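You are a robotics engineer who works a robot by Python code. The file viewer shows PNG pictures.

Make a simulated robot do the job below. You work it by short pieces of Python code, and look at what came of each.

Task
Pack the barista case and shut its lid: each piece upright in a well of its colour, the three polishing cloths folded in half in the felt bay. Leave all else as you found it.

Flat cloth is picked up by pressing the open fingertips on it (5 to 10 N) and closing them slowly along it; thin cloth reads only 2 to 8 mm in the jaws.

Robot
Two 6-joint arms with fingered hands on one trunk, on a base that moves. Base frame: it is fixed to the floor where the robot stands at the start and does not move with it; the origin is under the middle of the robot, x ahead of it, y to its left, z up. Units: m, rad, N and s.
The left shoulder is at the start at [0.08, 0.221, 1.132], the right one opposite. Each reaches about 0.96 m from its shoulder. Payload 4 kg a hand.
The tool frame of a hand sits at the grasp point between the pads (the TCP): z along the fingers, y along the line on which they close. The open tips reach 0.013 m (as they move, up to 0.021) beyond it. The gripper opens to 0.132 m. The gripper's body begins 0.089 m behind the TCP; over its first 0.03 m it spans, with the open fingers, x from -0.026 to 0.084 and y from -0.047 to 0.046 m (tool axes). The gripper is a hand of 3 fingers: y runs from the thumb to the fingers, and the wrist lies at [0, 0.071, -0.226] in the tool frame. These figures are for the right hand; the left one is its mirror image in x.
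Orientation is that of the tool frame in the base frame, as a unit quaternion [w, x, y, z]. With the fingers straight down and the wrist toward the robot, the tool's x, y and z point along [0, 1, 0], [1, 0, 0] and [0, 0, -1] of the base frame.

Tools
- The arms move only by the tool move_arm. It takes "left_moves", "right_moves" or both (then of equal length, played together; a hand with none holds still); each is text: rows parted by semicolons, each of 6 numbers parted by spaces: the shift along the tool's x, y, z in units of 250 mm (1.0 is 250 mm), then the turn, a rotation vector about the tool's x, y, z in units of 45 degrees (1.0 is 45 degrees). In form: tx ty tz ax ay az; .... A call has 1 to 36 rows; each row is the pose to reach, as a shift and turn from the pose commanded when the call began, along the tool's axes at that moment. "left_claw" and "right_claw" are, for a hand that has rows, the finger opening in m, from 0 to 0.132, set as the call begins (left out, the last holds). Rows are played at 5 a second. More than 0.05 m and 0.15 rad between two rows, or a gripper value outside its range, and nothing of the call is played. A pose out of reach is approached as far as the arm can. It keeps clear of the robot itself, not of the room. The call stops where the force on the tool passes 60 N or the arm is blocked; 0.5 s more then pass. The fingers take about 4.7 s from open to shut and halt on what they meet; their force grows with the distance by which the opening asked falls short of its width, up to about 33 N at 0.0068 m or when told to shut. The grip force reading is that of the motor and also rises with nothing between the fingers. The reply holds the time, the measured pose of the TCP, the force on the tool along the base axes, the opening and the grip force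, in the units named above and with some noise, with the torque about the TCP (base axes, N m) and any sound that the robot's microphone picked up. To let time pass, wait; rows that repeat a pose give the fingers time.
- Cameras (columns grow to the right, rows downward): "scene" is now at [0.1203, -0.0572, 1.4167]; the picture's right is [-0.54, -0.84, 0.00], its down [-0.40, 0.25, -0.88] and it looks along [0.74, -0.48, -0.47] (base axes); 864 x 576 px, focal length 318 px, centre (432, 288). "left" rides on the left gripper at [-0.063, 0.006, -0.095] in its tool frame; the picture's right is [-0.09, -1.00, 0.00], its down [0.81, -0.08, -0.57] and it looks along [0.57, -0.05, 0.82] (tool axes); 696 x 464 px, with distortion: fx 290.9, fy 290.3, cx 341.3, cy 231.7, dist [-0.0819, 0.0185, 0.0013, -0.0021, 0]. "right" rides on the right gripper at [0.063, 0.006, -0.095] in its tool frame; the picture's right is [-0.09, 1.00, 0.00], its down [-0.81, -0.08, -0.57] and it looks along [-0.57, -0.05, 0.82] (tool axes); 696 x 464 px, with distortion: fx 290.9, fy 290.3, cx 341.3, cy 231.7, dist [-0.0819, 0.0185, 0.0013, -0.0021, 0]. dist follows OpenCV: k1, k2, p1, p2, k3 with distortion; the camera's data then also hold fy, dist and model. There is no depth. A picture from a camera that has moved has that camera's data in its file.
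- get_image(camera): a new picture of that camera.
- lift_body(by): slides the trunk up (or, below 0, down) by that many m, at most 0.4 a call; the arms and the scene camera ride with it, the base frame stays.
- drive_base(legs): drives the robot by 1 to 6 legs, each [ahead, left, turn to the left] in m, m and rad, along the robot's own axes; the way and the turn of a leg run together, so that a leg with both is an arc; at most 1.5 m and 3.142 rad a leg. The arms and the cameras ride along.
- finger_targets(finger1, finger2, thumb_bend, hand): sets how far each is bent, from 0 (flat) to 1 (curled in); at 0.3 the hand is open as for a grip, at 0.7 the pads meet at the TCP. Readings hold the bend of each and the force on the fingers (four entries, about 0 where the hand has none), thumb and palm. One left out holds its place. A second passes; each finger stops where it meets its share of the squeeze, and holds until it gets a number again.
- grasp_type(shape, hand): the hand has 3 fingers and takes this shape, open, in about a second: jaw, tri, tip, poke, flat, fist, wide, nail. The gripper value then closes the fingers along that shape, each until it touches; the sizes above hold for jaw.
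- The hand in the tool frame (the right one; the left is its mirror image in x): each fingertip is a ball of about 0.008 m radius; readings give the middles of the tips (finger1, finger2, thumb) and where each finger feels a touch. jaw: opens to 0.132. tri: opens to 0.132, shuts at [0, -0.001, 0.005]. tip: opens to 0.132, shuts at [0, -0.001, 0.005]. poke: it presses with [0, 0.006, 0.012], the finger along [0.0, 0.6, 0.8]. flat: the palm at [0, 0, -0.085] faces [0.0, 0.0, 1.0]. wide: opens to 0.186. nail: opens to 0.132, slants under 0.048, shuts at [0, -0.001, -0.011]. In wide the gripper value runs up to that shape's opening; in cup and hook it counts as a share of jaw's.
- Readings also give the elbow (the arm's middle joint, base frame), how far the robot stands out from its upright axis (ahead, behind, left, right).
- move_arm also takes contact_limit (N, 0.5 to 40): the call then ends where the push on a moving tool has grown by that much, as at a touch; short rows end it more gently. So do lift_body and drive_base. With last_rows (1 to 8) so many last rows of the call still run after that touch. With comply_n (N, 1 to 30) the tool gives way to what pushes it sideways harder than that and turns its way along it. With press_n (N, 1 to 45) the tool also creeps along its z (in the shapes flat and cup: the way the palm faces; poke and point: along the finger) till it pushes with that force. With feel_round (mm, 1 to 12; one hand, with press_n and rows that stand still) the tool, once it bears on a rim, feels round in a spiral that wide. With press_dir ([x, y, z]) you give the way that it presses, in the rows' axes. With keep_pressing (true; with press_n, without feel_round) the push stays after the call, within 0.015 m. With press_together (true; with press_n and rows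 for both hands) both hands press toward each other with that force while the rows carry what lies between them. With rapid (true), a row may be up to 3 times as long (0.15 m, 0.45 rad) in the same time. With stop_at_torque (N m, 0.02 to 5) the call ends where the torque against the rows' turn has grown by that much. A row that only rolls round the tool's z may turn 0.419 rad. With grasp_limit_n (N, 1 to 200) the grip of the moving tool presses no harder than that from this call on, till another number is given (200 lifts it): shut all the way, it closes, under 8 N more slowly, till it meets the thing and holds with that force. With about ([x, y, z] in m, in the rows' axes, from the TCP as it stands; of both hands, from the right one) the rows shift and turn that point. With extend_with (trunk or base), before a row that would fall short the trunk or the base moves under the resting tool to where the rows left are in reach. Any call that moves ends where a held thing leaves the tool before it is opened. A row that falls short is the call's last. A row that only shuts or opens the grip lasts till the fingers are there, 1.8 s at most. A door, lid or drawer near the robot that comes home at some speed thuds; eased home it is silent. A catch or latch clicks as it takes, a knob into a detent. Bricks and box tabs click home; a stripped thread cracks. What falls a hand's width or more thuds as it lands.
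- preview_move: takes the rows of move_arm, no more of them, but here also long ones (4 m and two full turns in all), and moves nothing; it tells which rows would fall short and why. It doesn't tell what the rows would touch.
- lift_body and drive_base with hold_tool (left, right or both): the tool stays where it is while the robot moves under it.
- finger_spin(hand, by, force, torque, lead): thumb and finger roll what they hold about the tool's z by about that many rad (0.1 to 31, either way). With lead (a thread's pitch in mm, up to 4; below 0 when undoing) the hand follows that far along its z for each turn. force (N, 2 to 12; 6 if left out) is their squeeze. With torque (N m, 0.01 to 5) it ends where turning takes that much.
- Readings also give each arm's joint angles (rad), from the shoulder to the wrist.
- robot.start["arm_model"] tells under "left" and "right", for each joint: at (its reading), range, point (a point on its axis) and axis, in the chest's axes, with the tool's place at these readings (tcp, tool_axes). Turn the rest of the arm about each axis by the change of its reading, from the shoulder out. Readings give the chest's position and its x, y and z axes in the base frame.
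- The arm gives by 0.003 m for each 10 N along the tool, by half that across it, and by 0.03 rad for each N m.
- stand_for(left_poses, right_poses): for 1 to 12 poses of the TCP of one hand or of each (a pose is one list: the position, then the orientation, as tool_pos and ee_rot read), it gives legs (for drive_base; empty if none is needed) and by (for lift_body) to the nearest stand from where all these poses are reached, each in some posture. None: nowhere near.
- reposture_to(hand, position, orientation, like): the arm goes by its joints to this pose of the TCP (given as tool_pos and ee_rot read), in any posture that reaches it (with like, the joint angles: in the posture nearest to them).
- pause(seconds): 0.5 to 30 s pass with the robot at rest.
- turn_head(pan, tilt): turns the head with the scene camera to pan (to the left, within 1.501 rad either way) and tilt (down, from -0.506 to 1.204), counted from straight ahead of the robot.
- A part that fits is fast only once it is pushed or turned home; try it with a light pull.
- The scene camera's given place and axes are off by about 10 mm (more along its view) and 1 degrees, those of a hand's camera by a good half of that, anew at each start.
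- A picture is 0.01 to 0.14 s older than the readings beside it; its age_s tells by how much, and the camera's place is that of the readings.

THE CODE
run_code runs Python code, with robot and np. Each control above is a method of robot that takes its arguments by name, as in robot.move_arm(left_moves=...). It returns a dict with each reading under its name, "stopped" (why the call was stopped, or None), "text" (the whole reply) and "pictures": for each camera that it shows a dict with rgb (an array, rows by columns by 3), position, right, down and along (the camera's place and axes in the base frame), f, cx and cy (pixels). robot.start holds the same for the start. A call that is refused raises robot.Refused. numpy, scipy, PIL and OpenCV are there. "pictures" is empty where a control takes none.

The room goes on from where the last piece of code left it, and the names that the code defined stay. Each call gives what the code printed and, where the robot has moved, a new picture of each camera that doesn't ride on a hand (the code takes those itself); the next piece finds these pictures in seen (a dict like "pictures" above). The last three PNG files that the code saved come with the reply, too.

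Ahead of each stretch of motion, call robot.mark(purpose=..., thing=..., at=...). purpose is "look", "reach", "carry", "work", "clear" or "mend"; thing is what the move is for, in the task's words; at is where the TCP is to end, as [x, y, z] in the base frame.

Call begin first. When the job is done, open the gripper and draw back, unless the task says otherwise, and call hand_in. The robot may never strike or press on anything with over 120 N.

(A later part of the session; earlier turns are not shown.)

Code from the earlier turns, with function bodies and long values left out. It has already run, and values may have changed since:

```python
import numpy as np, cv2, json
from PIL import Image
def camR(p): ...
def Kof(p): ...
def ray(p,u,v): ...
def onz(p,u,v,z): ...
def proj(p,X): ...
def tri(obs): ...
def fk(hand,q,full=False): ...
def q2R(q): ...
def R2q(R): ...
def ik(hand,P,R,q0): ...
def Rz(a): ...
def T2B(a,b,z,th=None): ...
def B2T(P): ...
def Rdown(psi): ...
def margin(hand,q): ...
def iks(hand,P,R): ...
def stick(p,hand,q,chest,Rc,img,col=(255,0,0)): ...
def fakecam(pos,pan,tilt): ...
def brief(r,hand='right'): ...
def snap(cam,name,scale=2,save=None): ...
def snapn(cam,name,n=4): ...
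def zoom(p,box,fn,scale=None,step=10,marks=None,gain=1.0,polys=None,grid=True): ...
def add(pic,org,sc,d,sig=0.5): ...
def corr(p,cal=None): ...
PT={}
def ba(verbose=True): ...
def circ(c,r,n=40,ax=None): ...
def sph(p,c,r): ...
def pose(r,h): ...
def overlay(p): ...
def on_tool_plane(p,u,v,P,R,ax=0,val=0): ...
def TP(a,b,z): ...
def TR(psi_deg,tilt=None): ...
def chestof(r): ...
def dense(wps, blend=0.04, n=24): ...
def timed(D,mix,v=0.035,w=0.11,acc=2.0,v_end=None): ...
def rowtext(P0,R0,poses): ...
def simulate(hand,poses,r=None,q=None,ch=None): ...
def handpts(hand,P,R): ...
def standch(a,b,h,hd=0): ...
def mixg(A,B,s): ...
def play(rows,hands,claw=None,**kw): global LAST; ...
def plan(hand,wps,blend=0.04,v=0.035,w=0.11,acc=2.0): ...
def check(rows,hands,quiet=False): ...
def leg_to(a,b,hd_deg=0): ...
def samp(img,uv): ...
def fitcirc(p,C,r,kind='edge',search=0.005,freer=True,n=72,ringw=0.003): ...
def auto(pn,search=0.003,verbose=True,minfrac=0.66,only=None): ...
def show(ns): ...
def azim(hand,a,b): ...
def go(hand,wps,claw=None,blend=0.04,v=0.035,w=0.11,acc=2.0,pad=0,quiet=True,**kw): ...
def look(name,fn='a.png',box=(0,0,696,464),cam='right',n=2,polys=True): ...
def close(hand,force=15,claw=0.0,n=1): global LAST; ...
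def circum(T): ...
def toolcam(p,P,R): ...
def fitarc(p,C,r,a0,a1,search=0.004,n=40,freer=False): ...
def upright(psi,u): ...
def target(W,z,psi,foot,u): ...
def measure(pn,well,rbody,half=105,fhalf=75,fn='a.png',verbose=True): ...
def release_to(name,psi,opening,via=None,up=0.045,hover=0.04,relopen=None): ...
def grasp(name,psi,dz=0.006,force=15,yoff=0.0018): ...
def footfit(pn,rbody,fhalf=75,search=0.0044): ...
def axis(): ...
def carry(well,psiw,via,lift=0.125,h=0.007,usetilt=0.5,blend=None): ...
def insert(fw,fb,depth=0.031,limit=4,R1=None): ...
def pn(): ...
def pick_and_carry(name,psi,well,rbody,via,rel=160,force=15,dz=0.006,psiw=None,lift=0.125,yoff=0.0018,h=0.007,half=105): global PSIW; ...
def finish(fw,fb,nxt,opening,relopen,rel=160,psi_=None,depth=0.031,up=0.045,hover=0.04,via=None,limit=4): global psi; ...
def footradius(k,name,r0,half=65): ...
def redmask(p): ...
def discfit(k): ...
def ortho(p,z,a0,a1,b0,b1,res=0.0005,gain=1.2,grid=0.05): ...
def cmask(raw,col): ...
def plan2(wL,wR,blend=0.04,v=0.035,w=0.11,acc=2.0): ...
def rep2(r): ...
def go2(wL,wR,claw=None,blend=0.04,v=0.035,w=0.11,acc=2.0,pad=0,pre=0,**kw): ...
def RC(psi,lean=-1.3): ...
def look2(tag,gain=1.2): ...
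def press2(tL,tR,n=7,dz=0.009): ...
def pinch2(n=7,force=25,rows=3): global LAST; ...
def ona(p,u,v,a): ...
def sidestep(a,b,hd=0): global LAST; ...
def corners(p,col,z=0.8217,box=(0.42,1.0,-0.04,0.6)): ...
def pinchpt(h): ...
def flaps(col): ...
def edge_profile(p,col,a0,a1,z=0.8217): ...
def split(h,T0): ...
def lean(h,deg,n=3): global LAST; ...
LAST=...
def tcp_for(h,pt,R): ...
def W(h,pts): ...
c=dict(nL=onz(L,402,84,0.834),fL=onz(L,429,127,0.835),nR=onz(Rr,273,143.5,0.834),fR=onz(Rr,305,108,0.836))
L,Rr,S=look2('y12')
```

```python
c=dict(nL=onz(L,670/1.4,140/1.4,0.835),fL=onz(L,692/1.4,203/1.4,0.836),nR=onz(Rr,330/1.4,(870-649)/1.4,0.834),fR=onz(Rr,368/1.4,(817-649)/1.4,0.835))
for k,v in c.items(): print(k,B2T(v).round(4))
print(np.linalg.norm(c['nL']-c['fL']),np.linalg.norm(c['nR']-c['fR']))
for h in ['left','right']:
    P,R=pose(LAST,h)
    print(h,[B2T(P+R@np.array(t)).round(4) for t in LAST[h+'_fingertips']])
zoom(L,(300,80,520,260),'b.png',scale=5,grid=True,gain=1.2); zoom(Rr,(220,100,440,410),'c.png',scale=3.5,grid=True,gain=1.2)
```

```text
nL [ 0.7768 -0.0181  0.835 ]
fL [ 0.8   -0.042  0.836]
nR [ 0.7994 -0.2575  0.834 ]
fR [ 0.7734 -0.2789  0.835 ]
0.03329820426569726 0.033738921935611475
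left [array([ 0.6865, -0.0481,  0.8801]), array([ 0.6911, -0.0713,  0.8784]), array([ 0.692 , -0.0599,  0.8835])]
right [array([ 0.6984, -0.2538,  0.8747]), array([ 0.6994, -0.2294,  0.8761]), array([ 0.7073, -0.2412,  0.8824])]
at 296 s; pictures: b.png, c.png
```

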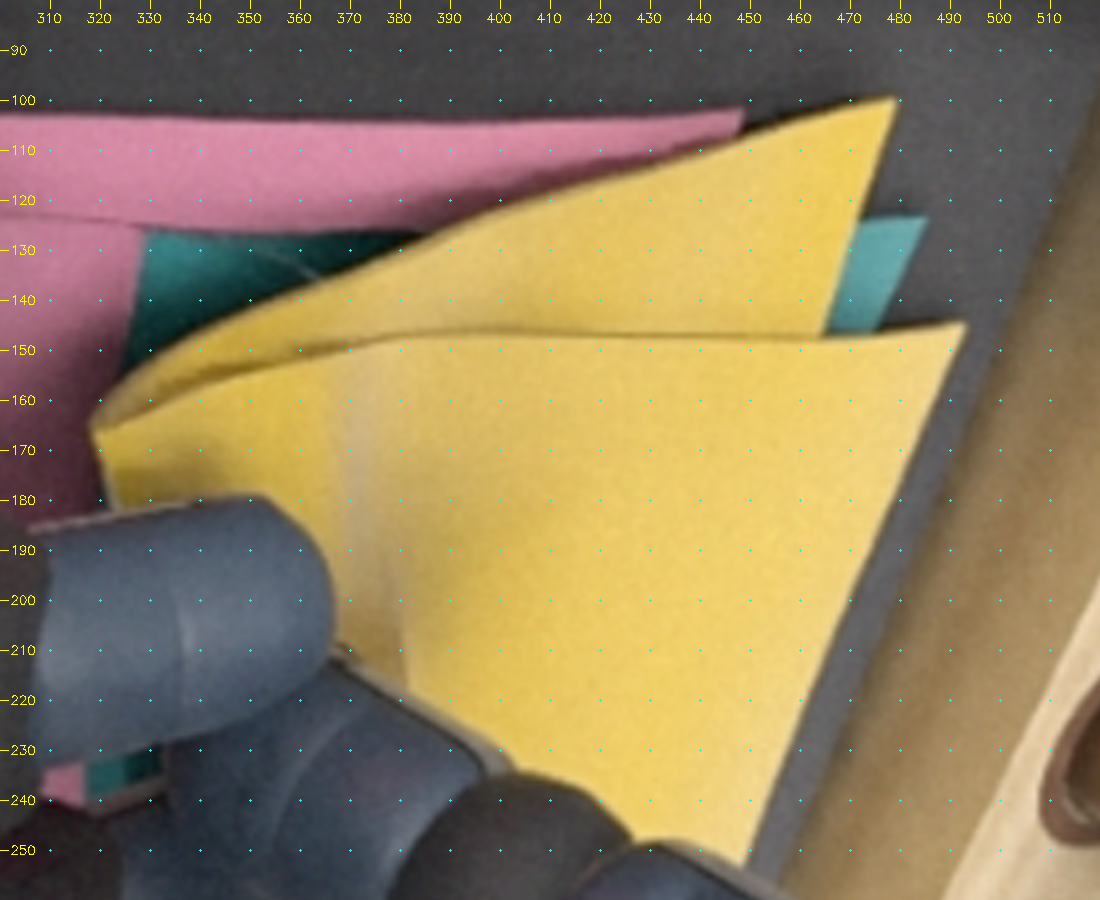

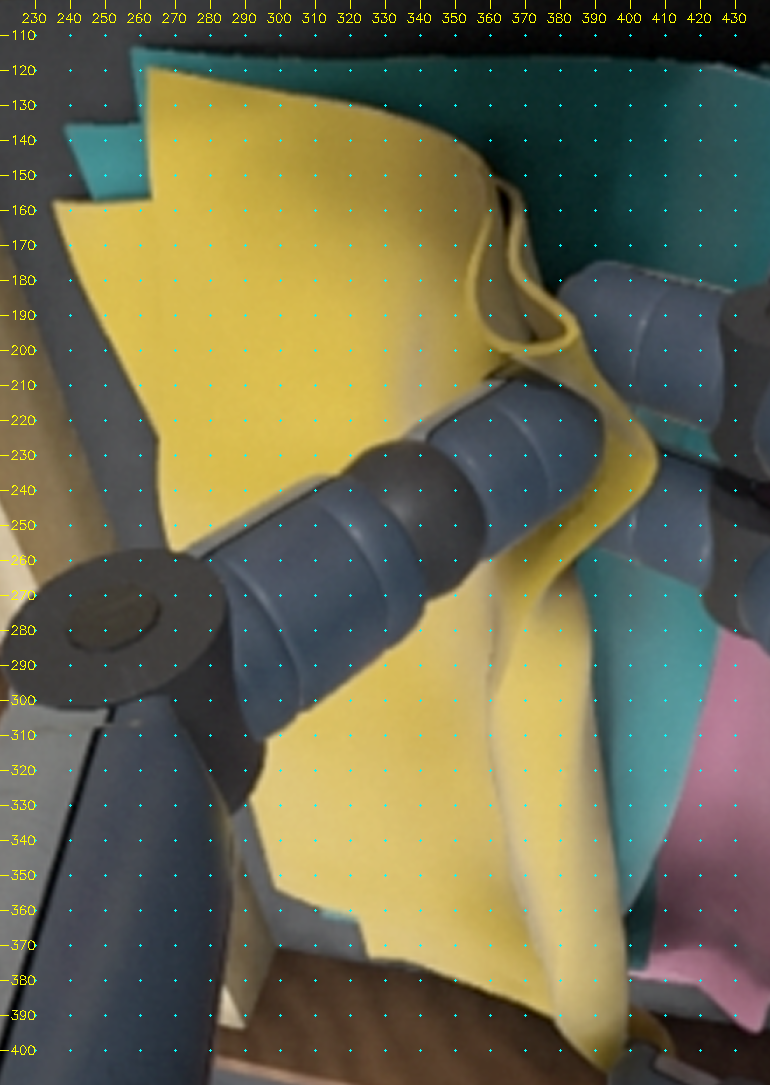

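```python
PL,RL=pose(LAST,'left'); PR,RR=pose(LAST,'right')
robot.mark(purpose='clear',thing='yellow polishing cloth',at=list(map(float,TP(0.69,-0.06,0.925))))
r=play([[(PL,RL),(PR,RR)]]*2,['left','right'],claw=[0.022,0.022]); rep2(r)
go2([(TP(0.682,-0.060,0.895),RL),(TP(0.690,-0.060,0.925),RC(182,20))],[(TP(0.686,-0.242,0.890),RR),(TP(0.690,-0.242,0.925),RC(178,18))],blend=0.008,v=0.018)
L,Rr,S=look2('y13')
zoom(L,(270,70,540,380),'b.png',scale=3.6,grid=True,gain=1.2); zoom(Rr,(200,90,460,390),'c.png',scale=3.6,grid=True,gain=1.2)
```

```text
t 297.2 stop None {}
  left [ 0.6864 -0.0598  0.88  ] F [2.7, 1.5, -0.2] w 0.0214 gf 0.0 ff [0.1, 0.0, 0.0, 0.0, 0.0, 0.1] q [-0.48 -0.16  1.94 -0.58 -0.88 -2.48]
  right [ 0.7155 -0.2421  0.8831] F [-0.2, 0.4, 0.5] w 0.0221 gf 0.0 ff [0.0, 0.1, 0.1, 0.0, 0.1, 0.0] q [-0.35 -0.06  1.89 -0.38 -0.96 -2.68]
t 298.9 stop None {}
  left [ 0.69   -0.0602  0.9251] F [2.7, 2.0, -0.4] w 0.0214 gf 0.1 ff [0.1, 0.0, 0.0, 0.0, 0.1, 0.0] q [-0.47 -0.13  2.04 -0.52 -0.99 -2.57]
  right [ 0.6894 -0.2422  0.9242] F [-0.6, 0.4, -0.5] w 0.0218 gf 0.0 ff [0.1, 0.1, 0.1, 0.1, 0.0, 0.0] q [-0.4  -0.14  2.06 -0.44 -1.   -2.65]
at 299 s; pictures: scene, a.png, b.png, c.png
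```

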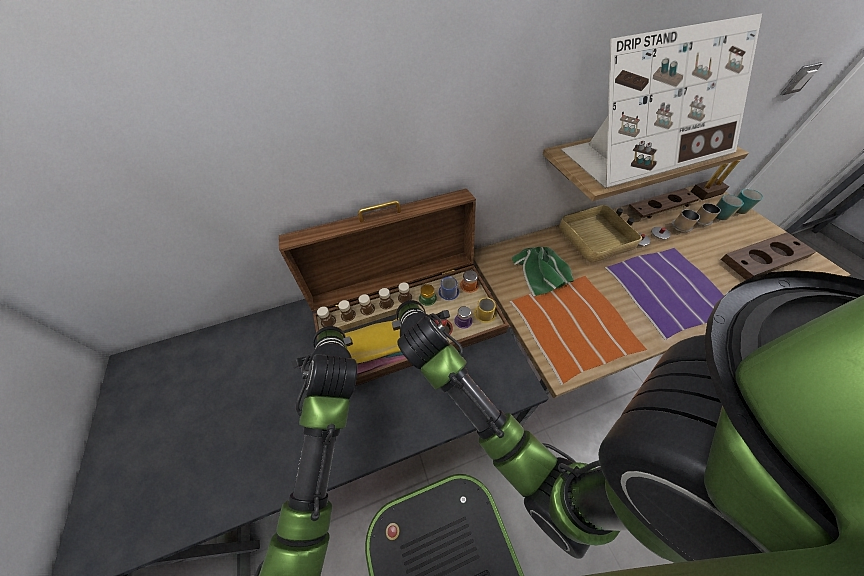

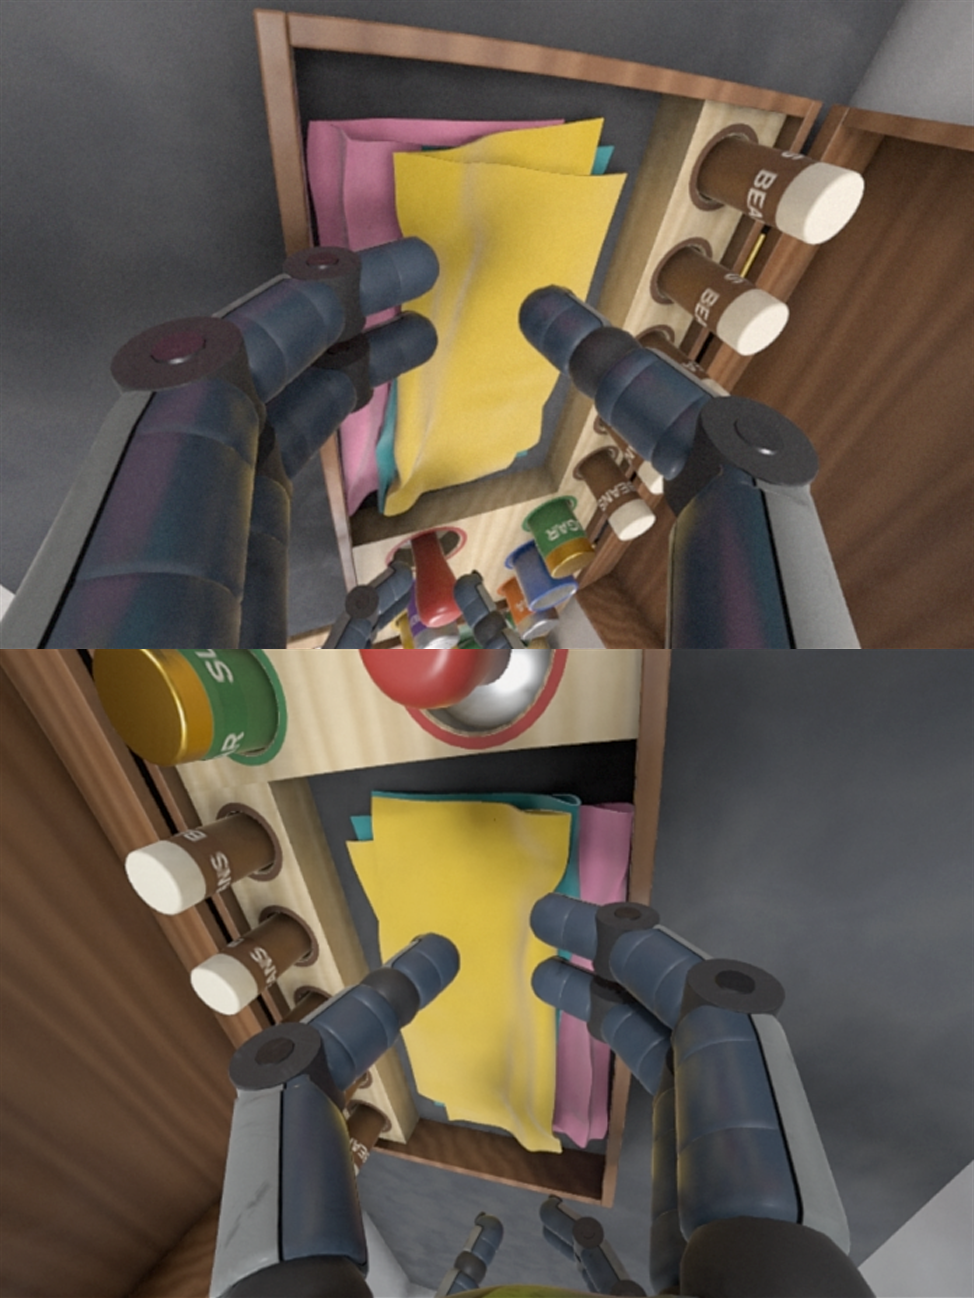

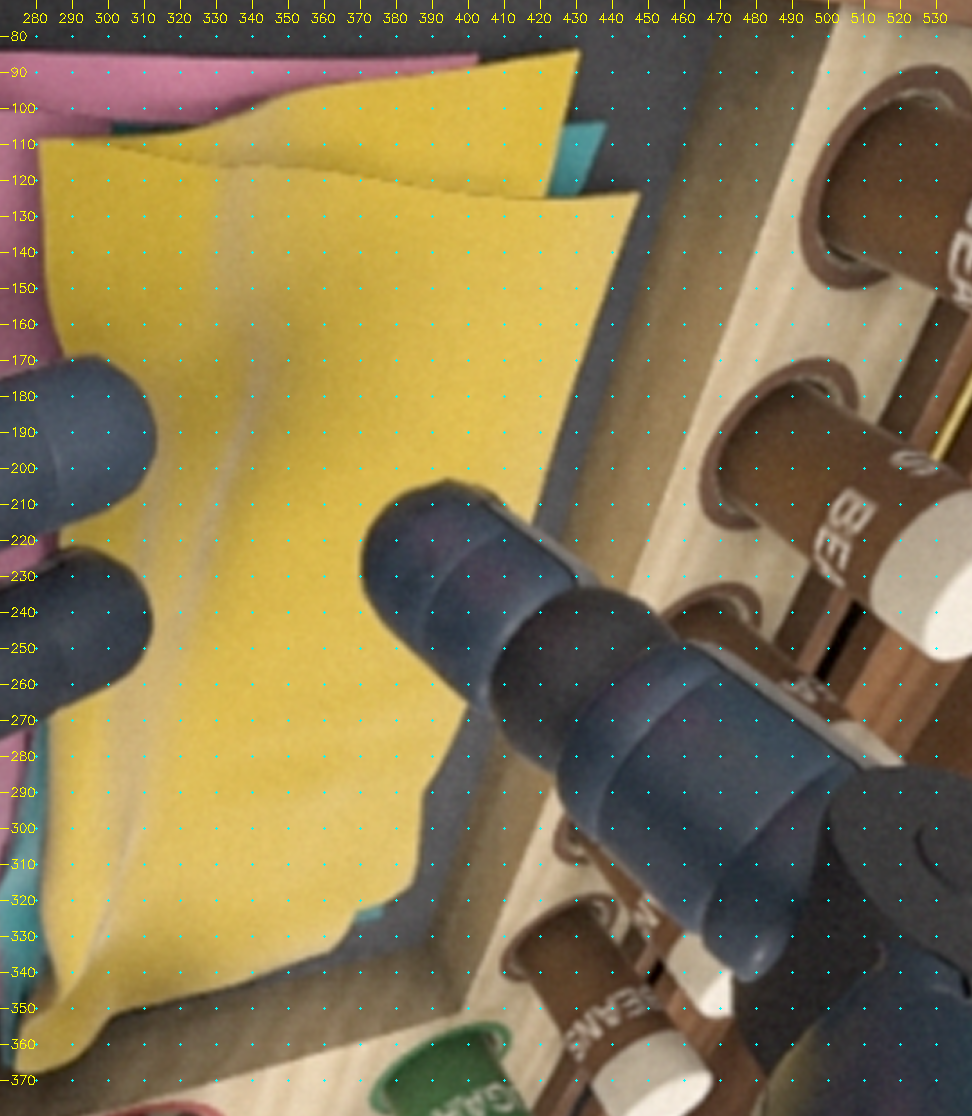

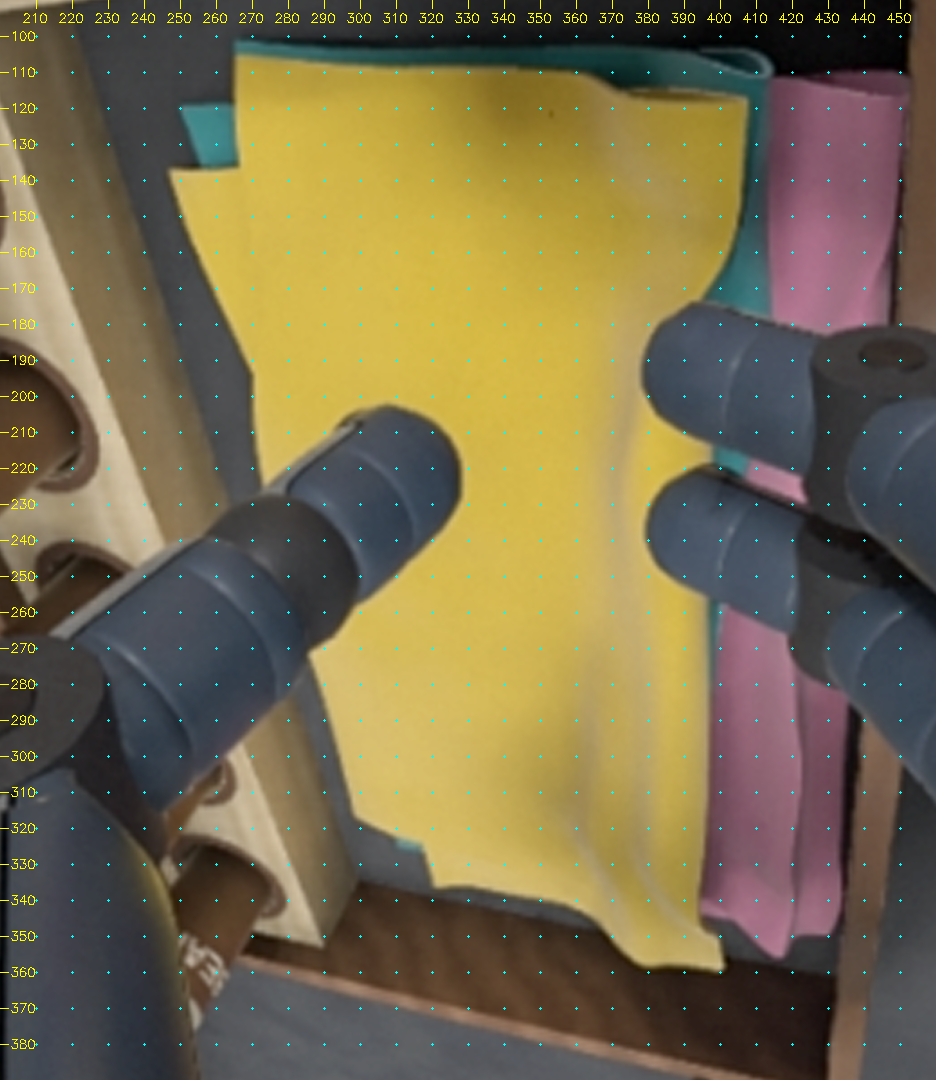

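```python
for n,(ul,ur) in dict(nL=((431,83.5),(320,336.5)),fL=((448,123.5),(298.5,316.5)),nR=((384.5,316),(247,137)),fR=((363.5,333.5),(265,105)),foldL=((280.5,108.5),(401,359.5)),foldR=((274,367),(408,116.5))).items():
    X,e=tri([(L,*ul),(Rr,*ur)]); PT['y'+n]=X; print(n,B2T(X).round(4),e)
print(np.linalg.norm(PT['ynL']-PT['yfL']),np.linalg.norm(PT['ynR']-PT['yfR']))
a,_,_,_=ortho(L,0.836,0.63,0.84,-0.16,0.01,0.0003,grid=0.02); b,_,_,_=ortho(Rr,0.836,0.63,0.84,-0.31,-0.16,0.0003,grid=0.02)
Image.fromarray(np.hstack([a,b])).save('b.png')
```

```text
nL [ 0.7803 -0.018   0.836 ] [0.0015, 0.0015]
fL [ 0.8058 -0.0435  0.8324] [0.0008, 0.0008]
nR [ 0.8023 -0.2569  0.8319] [0.0, 0.0]
fR [ 0.7791 -0.2794  0.8329] [0.0007, 0.0007]
foldL [ 0.6809 -0.0347  0.8542] [0.0006, 0.0006]
foldR [ 0.6755 -0.271   0.8521] [0.0003, 0.0003]
0.03620781071666782 0.032352546694812315
at 299 s; pictures: b.png
```

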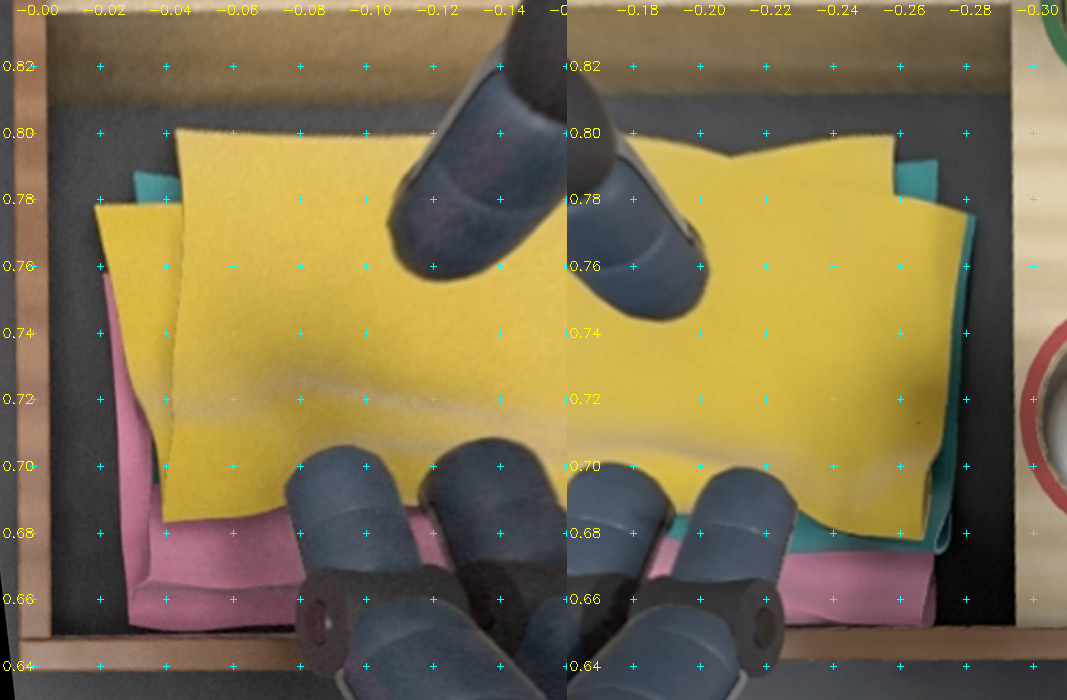

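```python
TH_=np.array([0,-0.075,0.004])
def thumb_at(h,pt,ln=-18,psi=None):
    R=RC(psi if psi else (182 if h=='left' else 178),ln); return (TP(*pt)-R@TH_,R)
wL=[thumb_at('left',(0.768,-0.085,0.905),-8),thumb_at('left',(0.768,-0.090,0.858))]
wR=[thumb_at('right',(0.785,-0.25,0.905),-8),thumb_at('right',(0.793,-0.252,0.855))]
rows=plan2(wL+[thumb_at('left',(0.768,-0.090,0.842))],wR+[thumb_at('right',(0.793,-0.252,0.838))],0.02,0.02,0.11,2.0)
print(len(rows),check(rows,['left','right'],False))
a={}
for j,h in enumerate(['left','right']):
    P0,R0=pose(LAST,h); a[h+'_moves']=rowtext(P0,R0,[x[j] for x in rows])
print(robot.preview_move(**a)['text'])
for w in wL+wR: print(B2T(w[0]))
```

```text
left rows 9 ikerr 0.0 margin 0.252 qend [-0.37  0.27  1.54 -0.15 -1.46 -2.75]
right rows 9 ikerr 0.0 margin 0.123 qend [-0.23  0.28  1.52 -0.1  -1.43 -2.88]
9 True
every row is in reach
left fingertips at the last pose, as now bent (base frame): [[0.627, -0.268, 0.87], [0.621, -0.292, 0.87], [0.661, -0.289, 0.859]]
right fingertips at the last pose, as now bent (base frame): [[0.601, -0.448, 0.867], [0.609, -0.425, 0.867], [0.641, -0.449, 0.856]]
[ 0.6943 -0.0876  0.9194]
[ 0.6979 -0.0924  0.885 ]
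[ 0.7113 -0.2474  0.9194]
[ 0.7229 -0.2496  0.882 ]
at 299 s; pictures: scene
```

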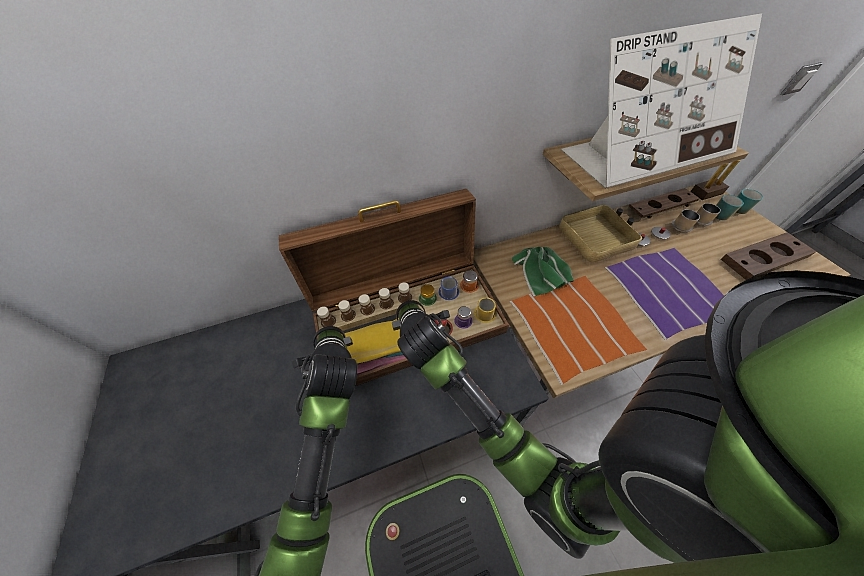

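```python
robot.mark(purpose='mend',thing='yellow polishing cloth',at=list(map(float,thumb_at('right',(0.793,-0.252,0.839))[0])))
wL=[thumb_at('left',(0.768,-0.080,0.915),-8),thumb_at('left',(0.768,-0.090,0.854))]
wR=[thumb_at('right',(0.782,-0.248,0.915),-8),thumb_at('right',(0.792,-0.251,0.850))]
go2(wL,wR,claw=[0.132,0.132],blend=0.02,v=0.008,w=0.06,pad=1)
def tips(h):
    P,R=pose(LAST,h); return [B2T(P+R@np.array(t)).round(4) for t in LAST[h+'_fingertips']]
L,Rr,S=look2('y14'); print(tips('left'),tips('right'))
```

```text
t 302.7 stop None {}
  left [ 0.6977 -0.0923  0.8808] F [1.0, 0.4, 1.4] w 0.1312 gf 0.1 ff [0.1, 0.0, 0.0, 0.1, 0.1, 0.0] q [-0.38  0.27  1.58 -0.16 -1.5  -2.75]
  right [ 0.7223 -0.2479  0.8773] F [-0.3, 0.3, 0.0] w 0.1319 gf 0.2 ff [0.0, 0.0, 0.0, 0.0, 0.1, 0.0] q [-0.24  0.27  1.57 -0.1  -1.46 -2.88]
[array([ 0.626 , -0.0833,  0.8989]), array([ 0.6257, -0.107 ,  0.8993]), array([ 0.7676, -0.0898,  0.8536])] [array([ 0.6495, -0.257 ,  0.8948]), array([ 0.6504, -0.233 ,  0.8953]), array([ 0.7921, -0.2507,  0.8513])]
at 303 s; pictures: scene, a.png
```

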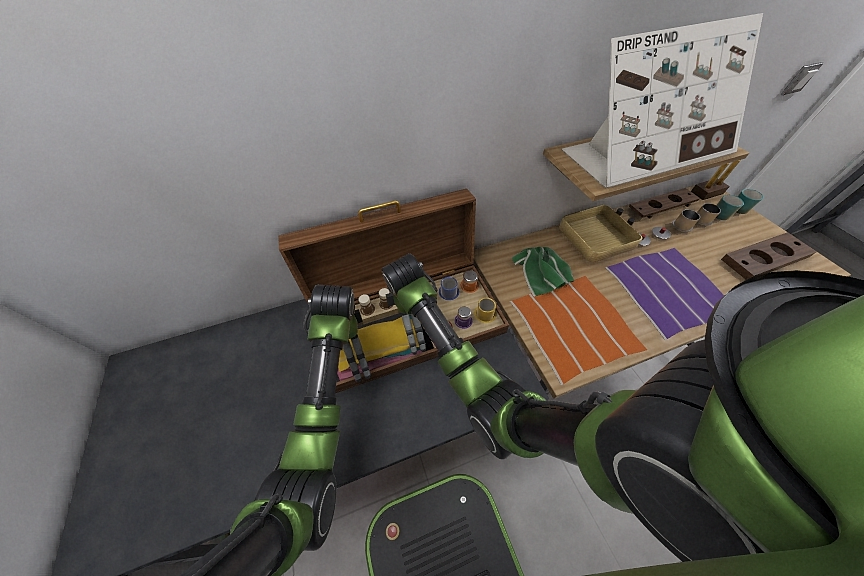

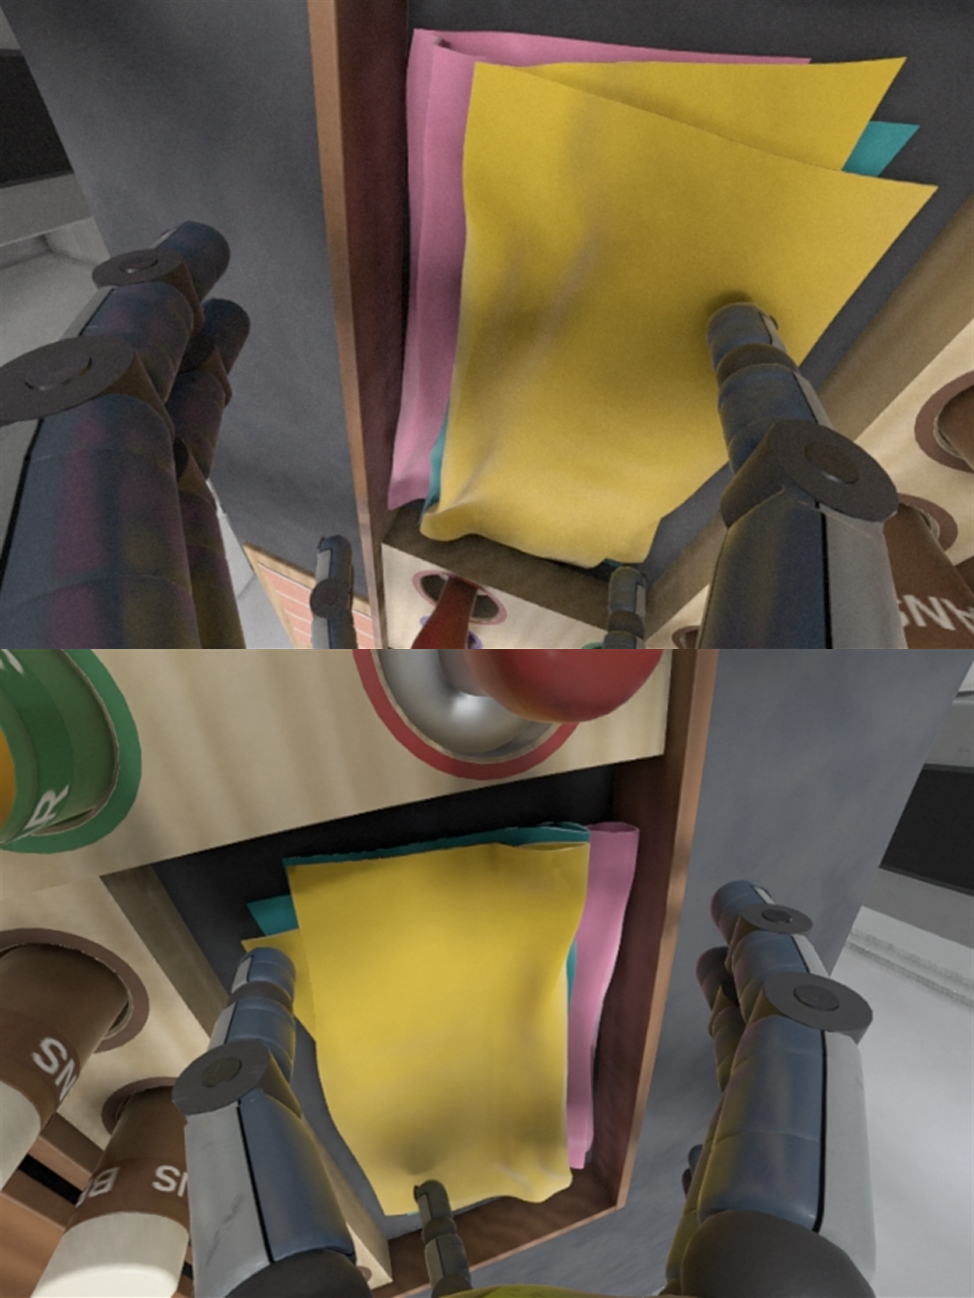

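```python
def ymap(z=0.833):
    a,_,_,_=ortho(L,z+0.002,0.66,0.82,-0.12,0.0,0.0002,grid=0.01,gain=1.0); b,_,_,_=ortho(Rr,z,0.66,0.82,-0.30,-0.18,0.0002,grid=0.01,gain=1.0)
    Image.fromarray(np.hstack([a,b])).save('b.png')
ymap()
print(B2T(onz(Rr,242/1.4,(940-649)/1.4,0.832)),B2T(onz(Rr,299/1.4,(929-649)/1.4,0.833)),B2T(onz(Rr,315/1.4,(1040-649)/1.4,0.833)))
print(B2T(onz(L,907/1.4,57/1.4,0.835)),B2T(onz(L,938/1.4,186/1.4,0.834)),B2T(onz(Rr,288/1.4,(866-649)/1.4,0.833)))
```

```text
[ 0.8008 -0.258   0.832 ] [ 0.7807 -0.257   0.833 ] [ 0.7931 -0.2058  0.833 ]
[ 0.7796 -0.0182  0.835 ] [ 0.8037 -0.0431  0.834 ] [ 0.7761 -0.2799  0.833 ]
at 303 s; pictures: b.png
```

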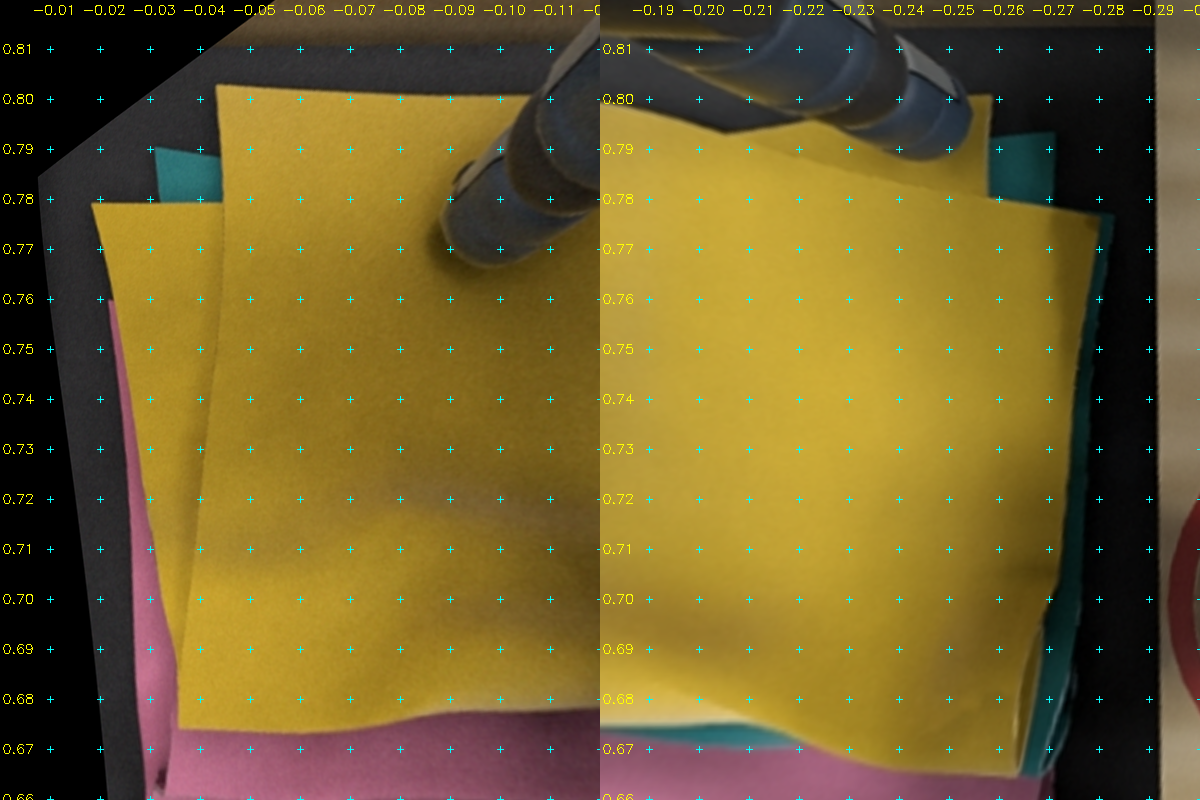

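```python
PL,RL=pose(LAST,'left'); PR,RR=pose(LAST,'right')
tl=tips('left')[2]; tr=tips('right')[2]
dL=TP(*(np.array([0.770,-0.092,0.8455])-tl)); dR=TP(*(np.array([0.7945,-0.2515,0.842])-tr))
pd=RR.T@np.array([0,0,-1.]); pd[0]=0; print(pd,RL.T@np.array([0,0,-1.]),dL,dR)
rows=[[(PL+dL*np.array([1,1,s]),RL),(PR+dR*np.array([1,1,s]),RR)] for s in (0.4,0.8,1,1,1,1)]
r=play(rows,['left','right'],press_n=4,press_dir=[float(x) for x in pd]); rep2(r)
L,Rr,S=look2('y15'); print(tips('left'),tips('right')); ymap()
```

```text
[ 0.     -0.302   0.9533] [ 0.0049 -0.3089  0.9511] [ 0.0017 -0.0028 -0.0081] [ 0.0021 -0.0014 -0.0093]
t 304.1 stop None {}
  left [ 0.7004 -0.0944  0.8747] F [0.9, 0.9, 1.4] w 0.1312 gf 0.1 ff [0.0, 0.0, 0.0, 0.0, 0.0, 0.1] q [-0.38  0.27  1.56 -0.16 -1.48 -2.74]
  right [ 0.7254 -0.2489  0.8658] F [-0.5, 0.0, 4.4] w 0.1319 gf 0.0 ff [0.0, 0.0, 0.0, 0.1, 0.0, 0.1] q [-0.23  0.27  1.53 -0.1  -1.42 -2.87]
[array([ 0.6287, -0.0854,  0.8928]), array([ 0.6284, -0.1091,  0.8932]), array([ 0.7703, -0.0919,  0.8475])] [array([ 0.6525, -0.2578,  0.8828]), array([ 0.6535, -0.2339,  0.8833]), array([ 0.7954, -0.252 ,  0.8403])]
at 304 s; pictures: scene, a.png, b.png
```

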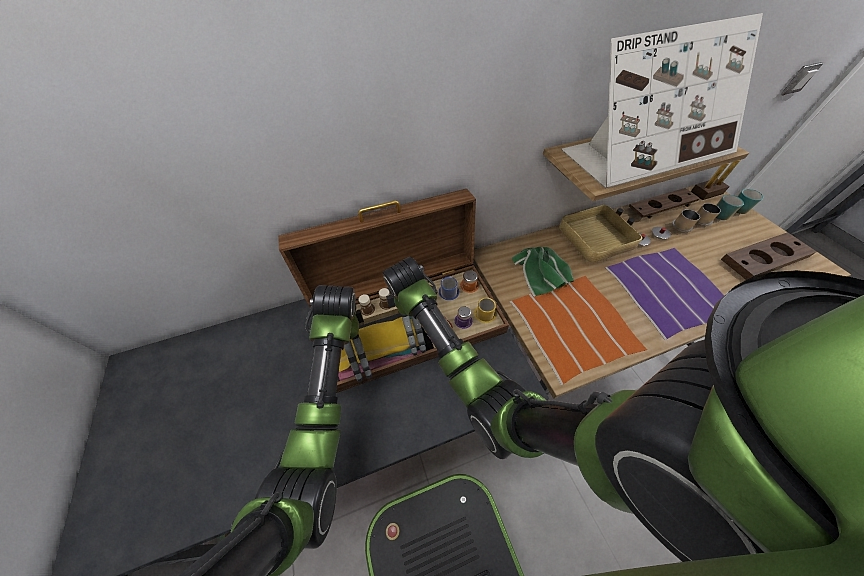

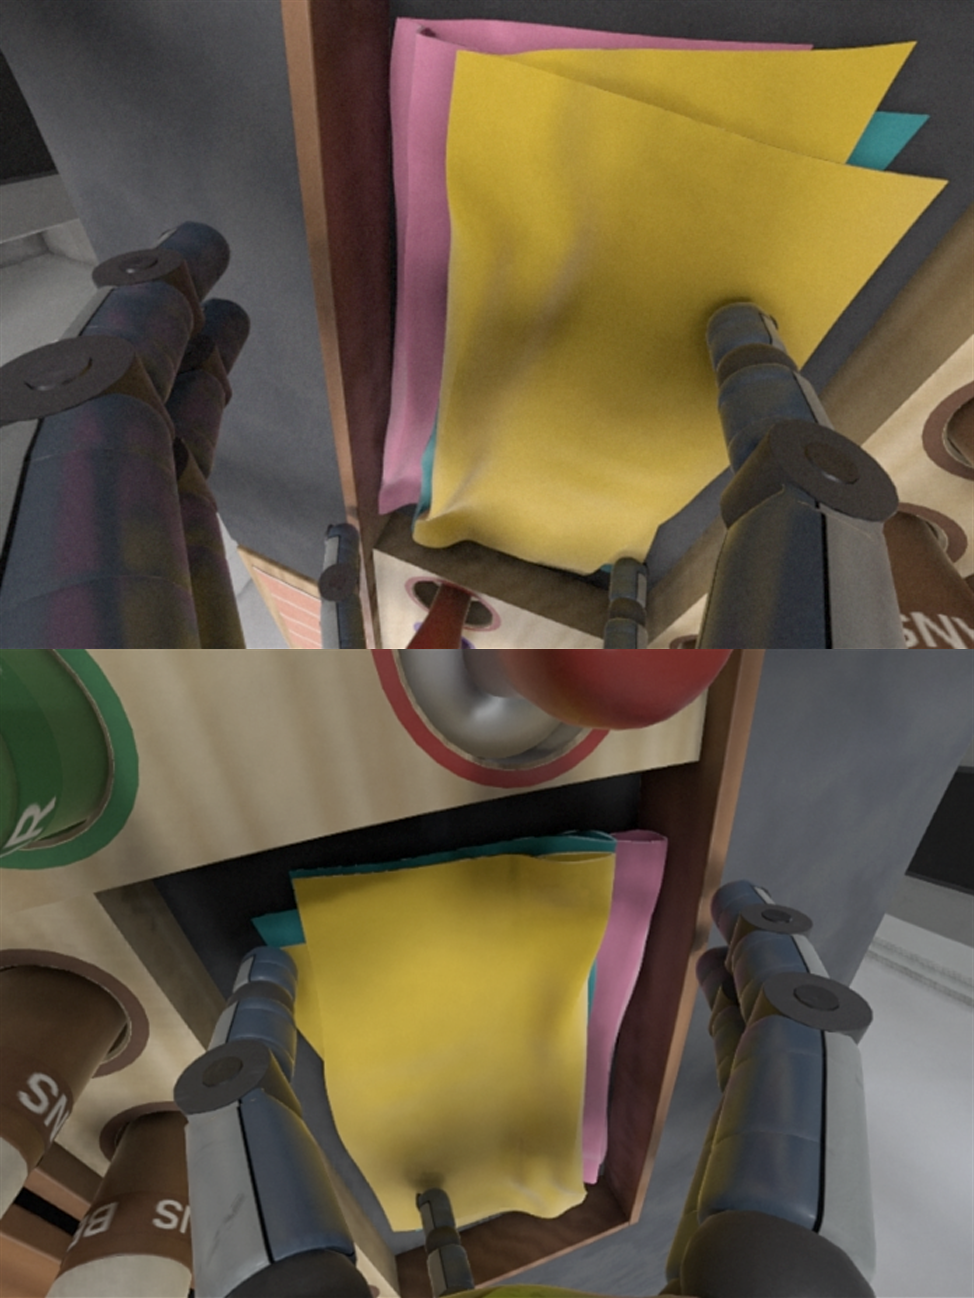

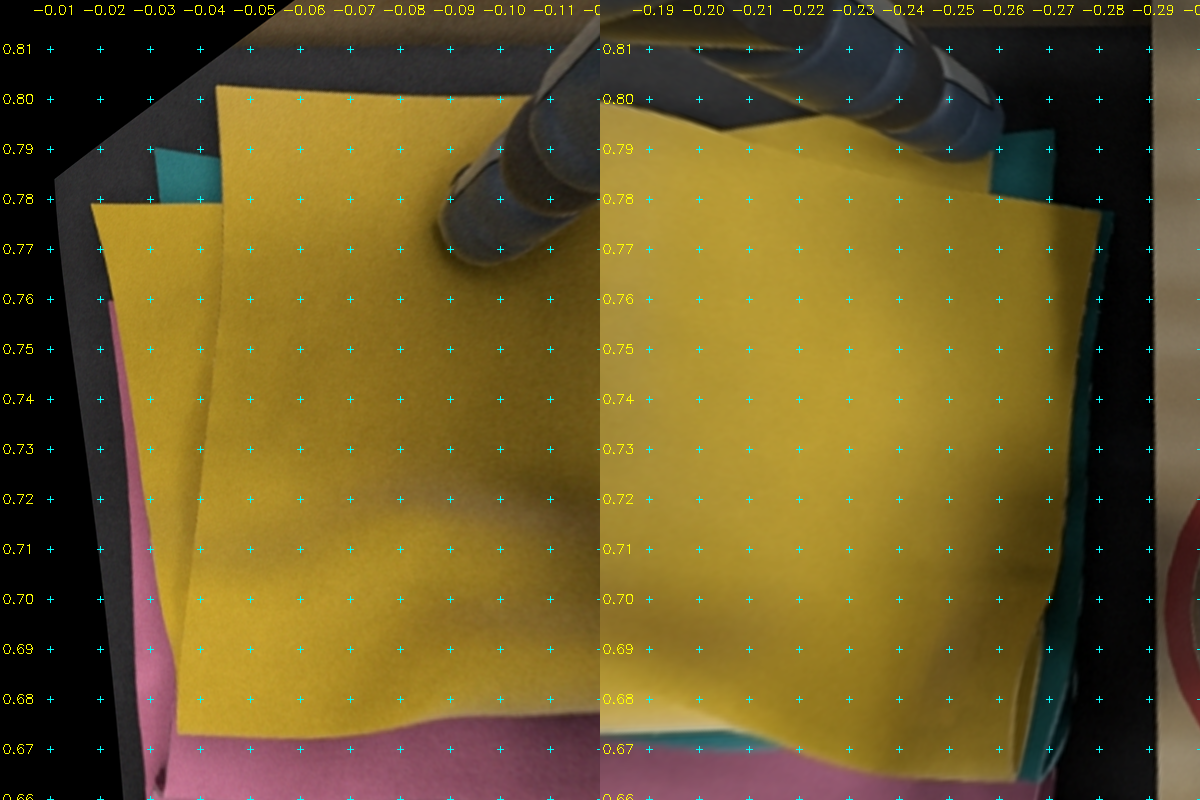

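```python
robot.mark(purpose='work',thing='yellow polishing cloth',at=list(map(float,thumb_at('left',(0.760,-0.074,0.846))[0])))
PL,RL=pose(LAST,'left')
d=TP(-0.006,0.011,0)
rows=[[(PL+d*s+np.array([0,0,-0.001]),RL)] for s in (0,0,0.1,0.3,0.55,0.8,1,1)]
r=play(rows,['left'],press_n=3.5,press_dir=[float(x) for x in pd]); rep2(r)
L,Rr,S=look2('y16'); print(tips('left'),tips('right')); ymap()
```

```text
t 306.0 stop None {}
  left [ 0.6941 -0.0835  0.8698] F [0.7, 0.6, 1.0] w 0.1312 gf 0.1 ff [0.1, 0.0, 0.0, 0.1, 0.1, 0.0] q [-0.36  0.24  1.58 -0.15 -1.47 -2.76]
  right [ 0.7254 -0.2488  0.866 ] F [-0.8, 0.0, 3.9] w 0.1319 gf 0.1 ff [0.0, 0.0, 0.1, 0.0, 0.0, 0.1] q [-0.23  0.27  1.53 -0.1  -1.42 -2.87]
[array([ 0.6223, -0.0746,  0.8879]), array([ 0.6221, -0.0983,  0.8883]), array([ 0.764 , -0.0811,  0.8426])] [array([ 0.6525, -0.2578,  0.8831]), array([ 0.6534, -0.2339,  0.8837]), array([ 0.7953, -0.2518,  0.8403])]
at 306 s; pictures: scene, a.png, b.png
```

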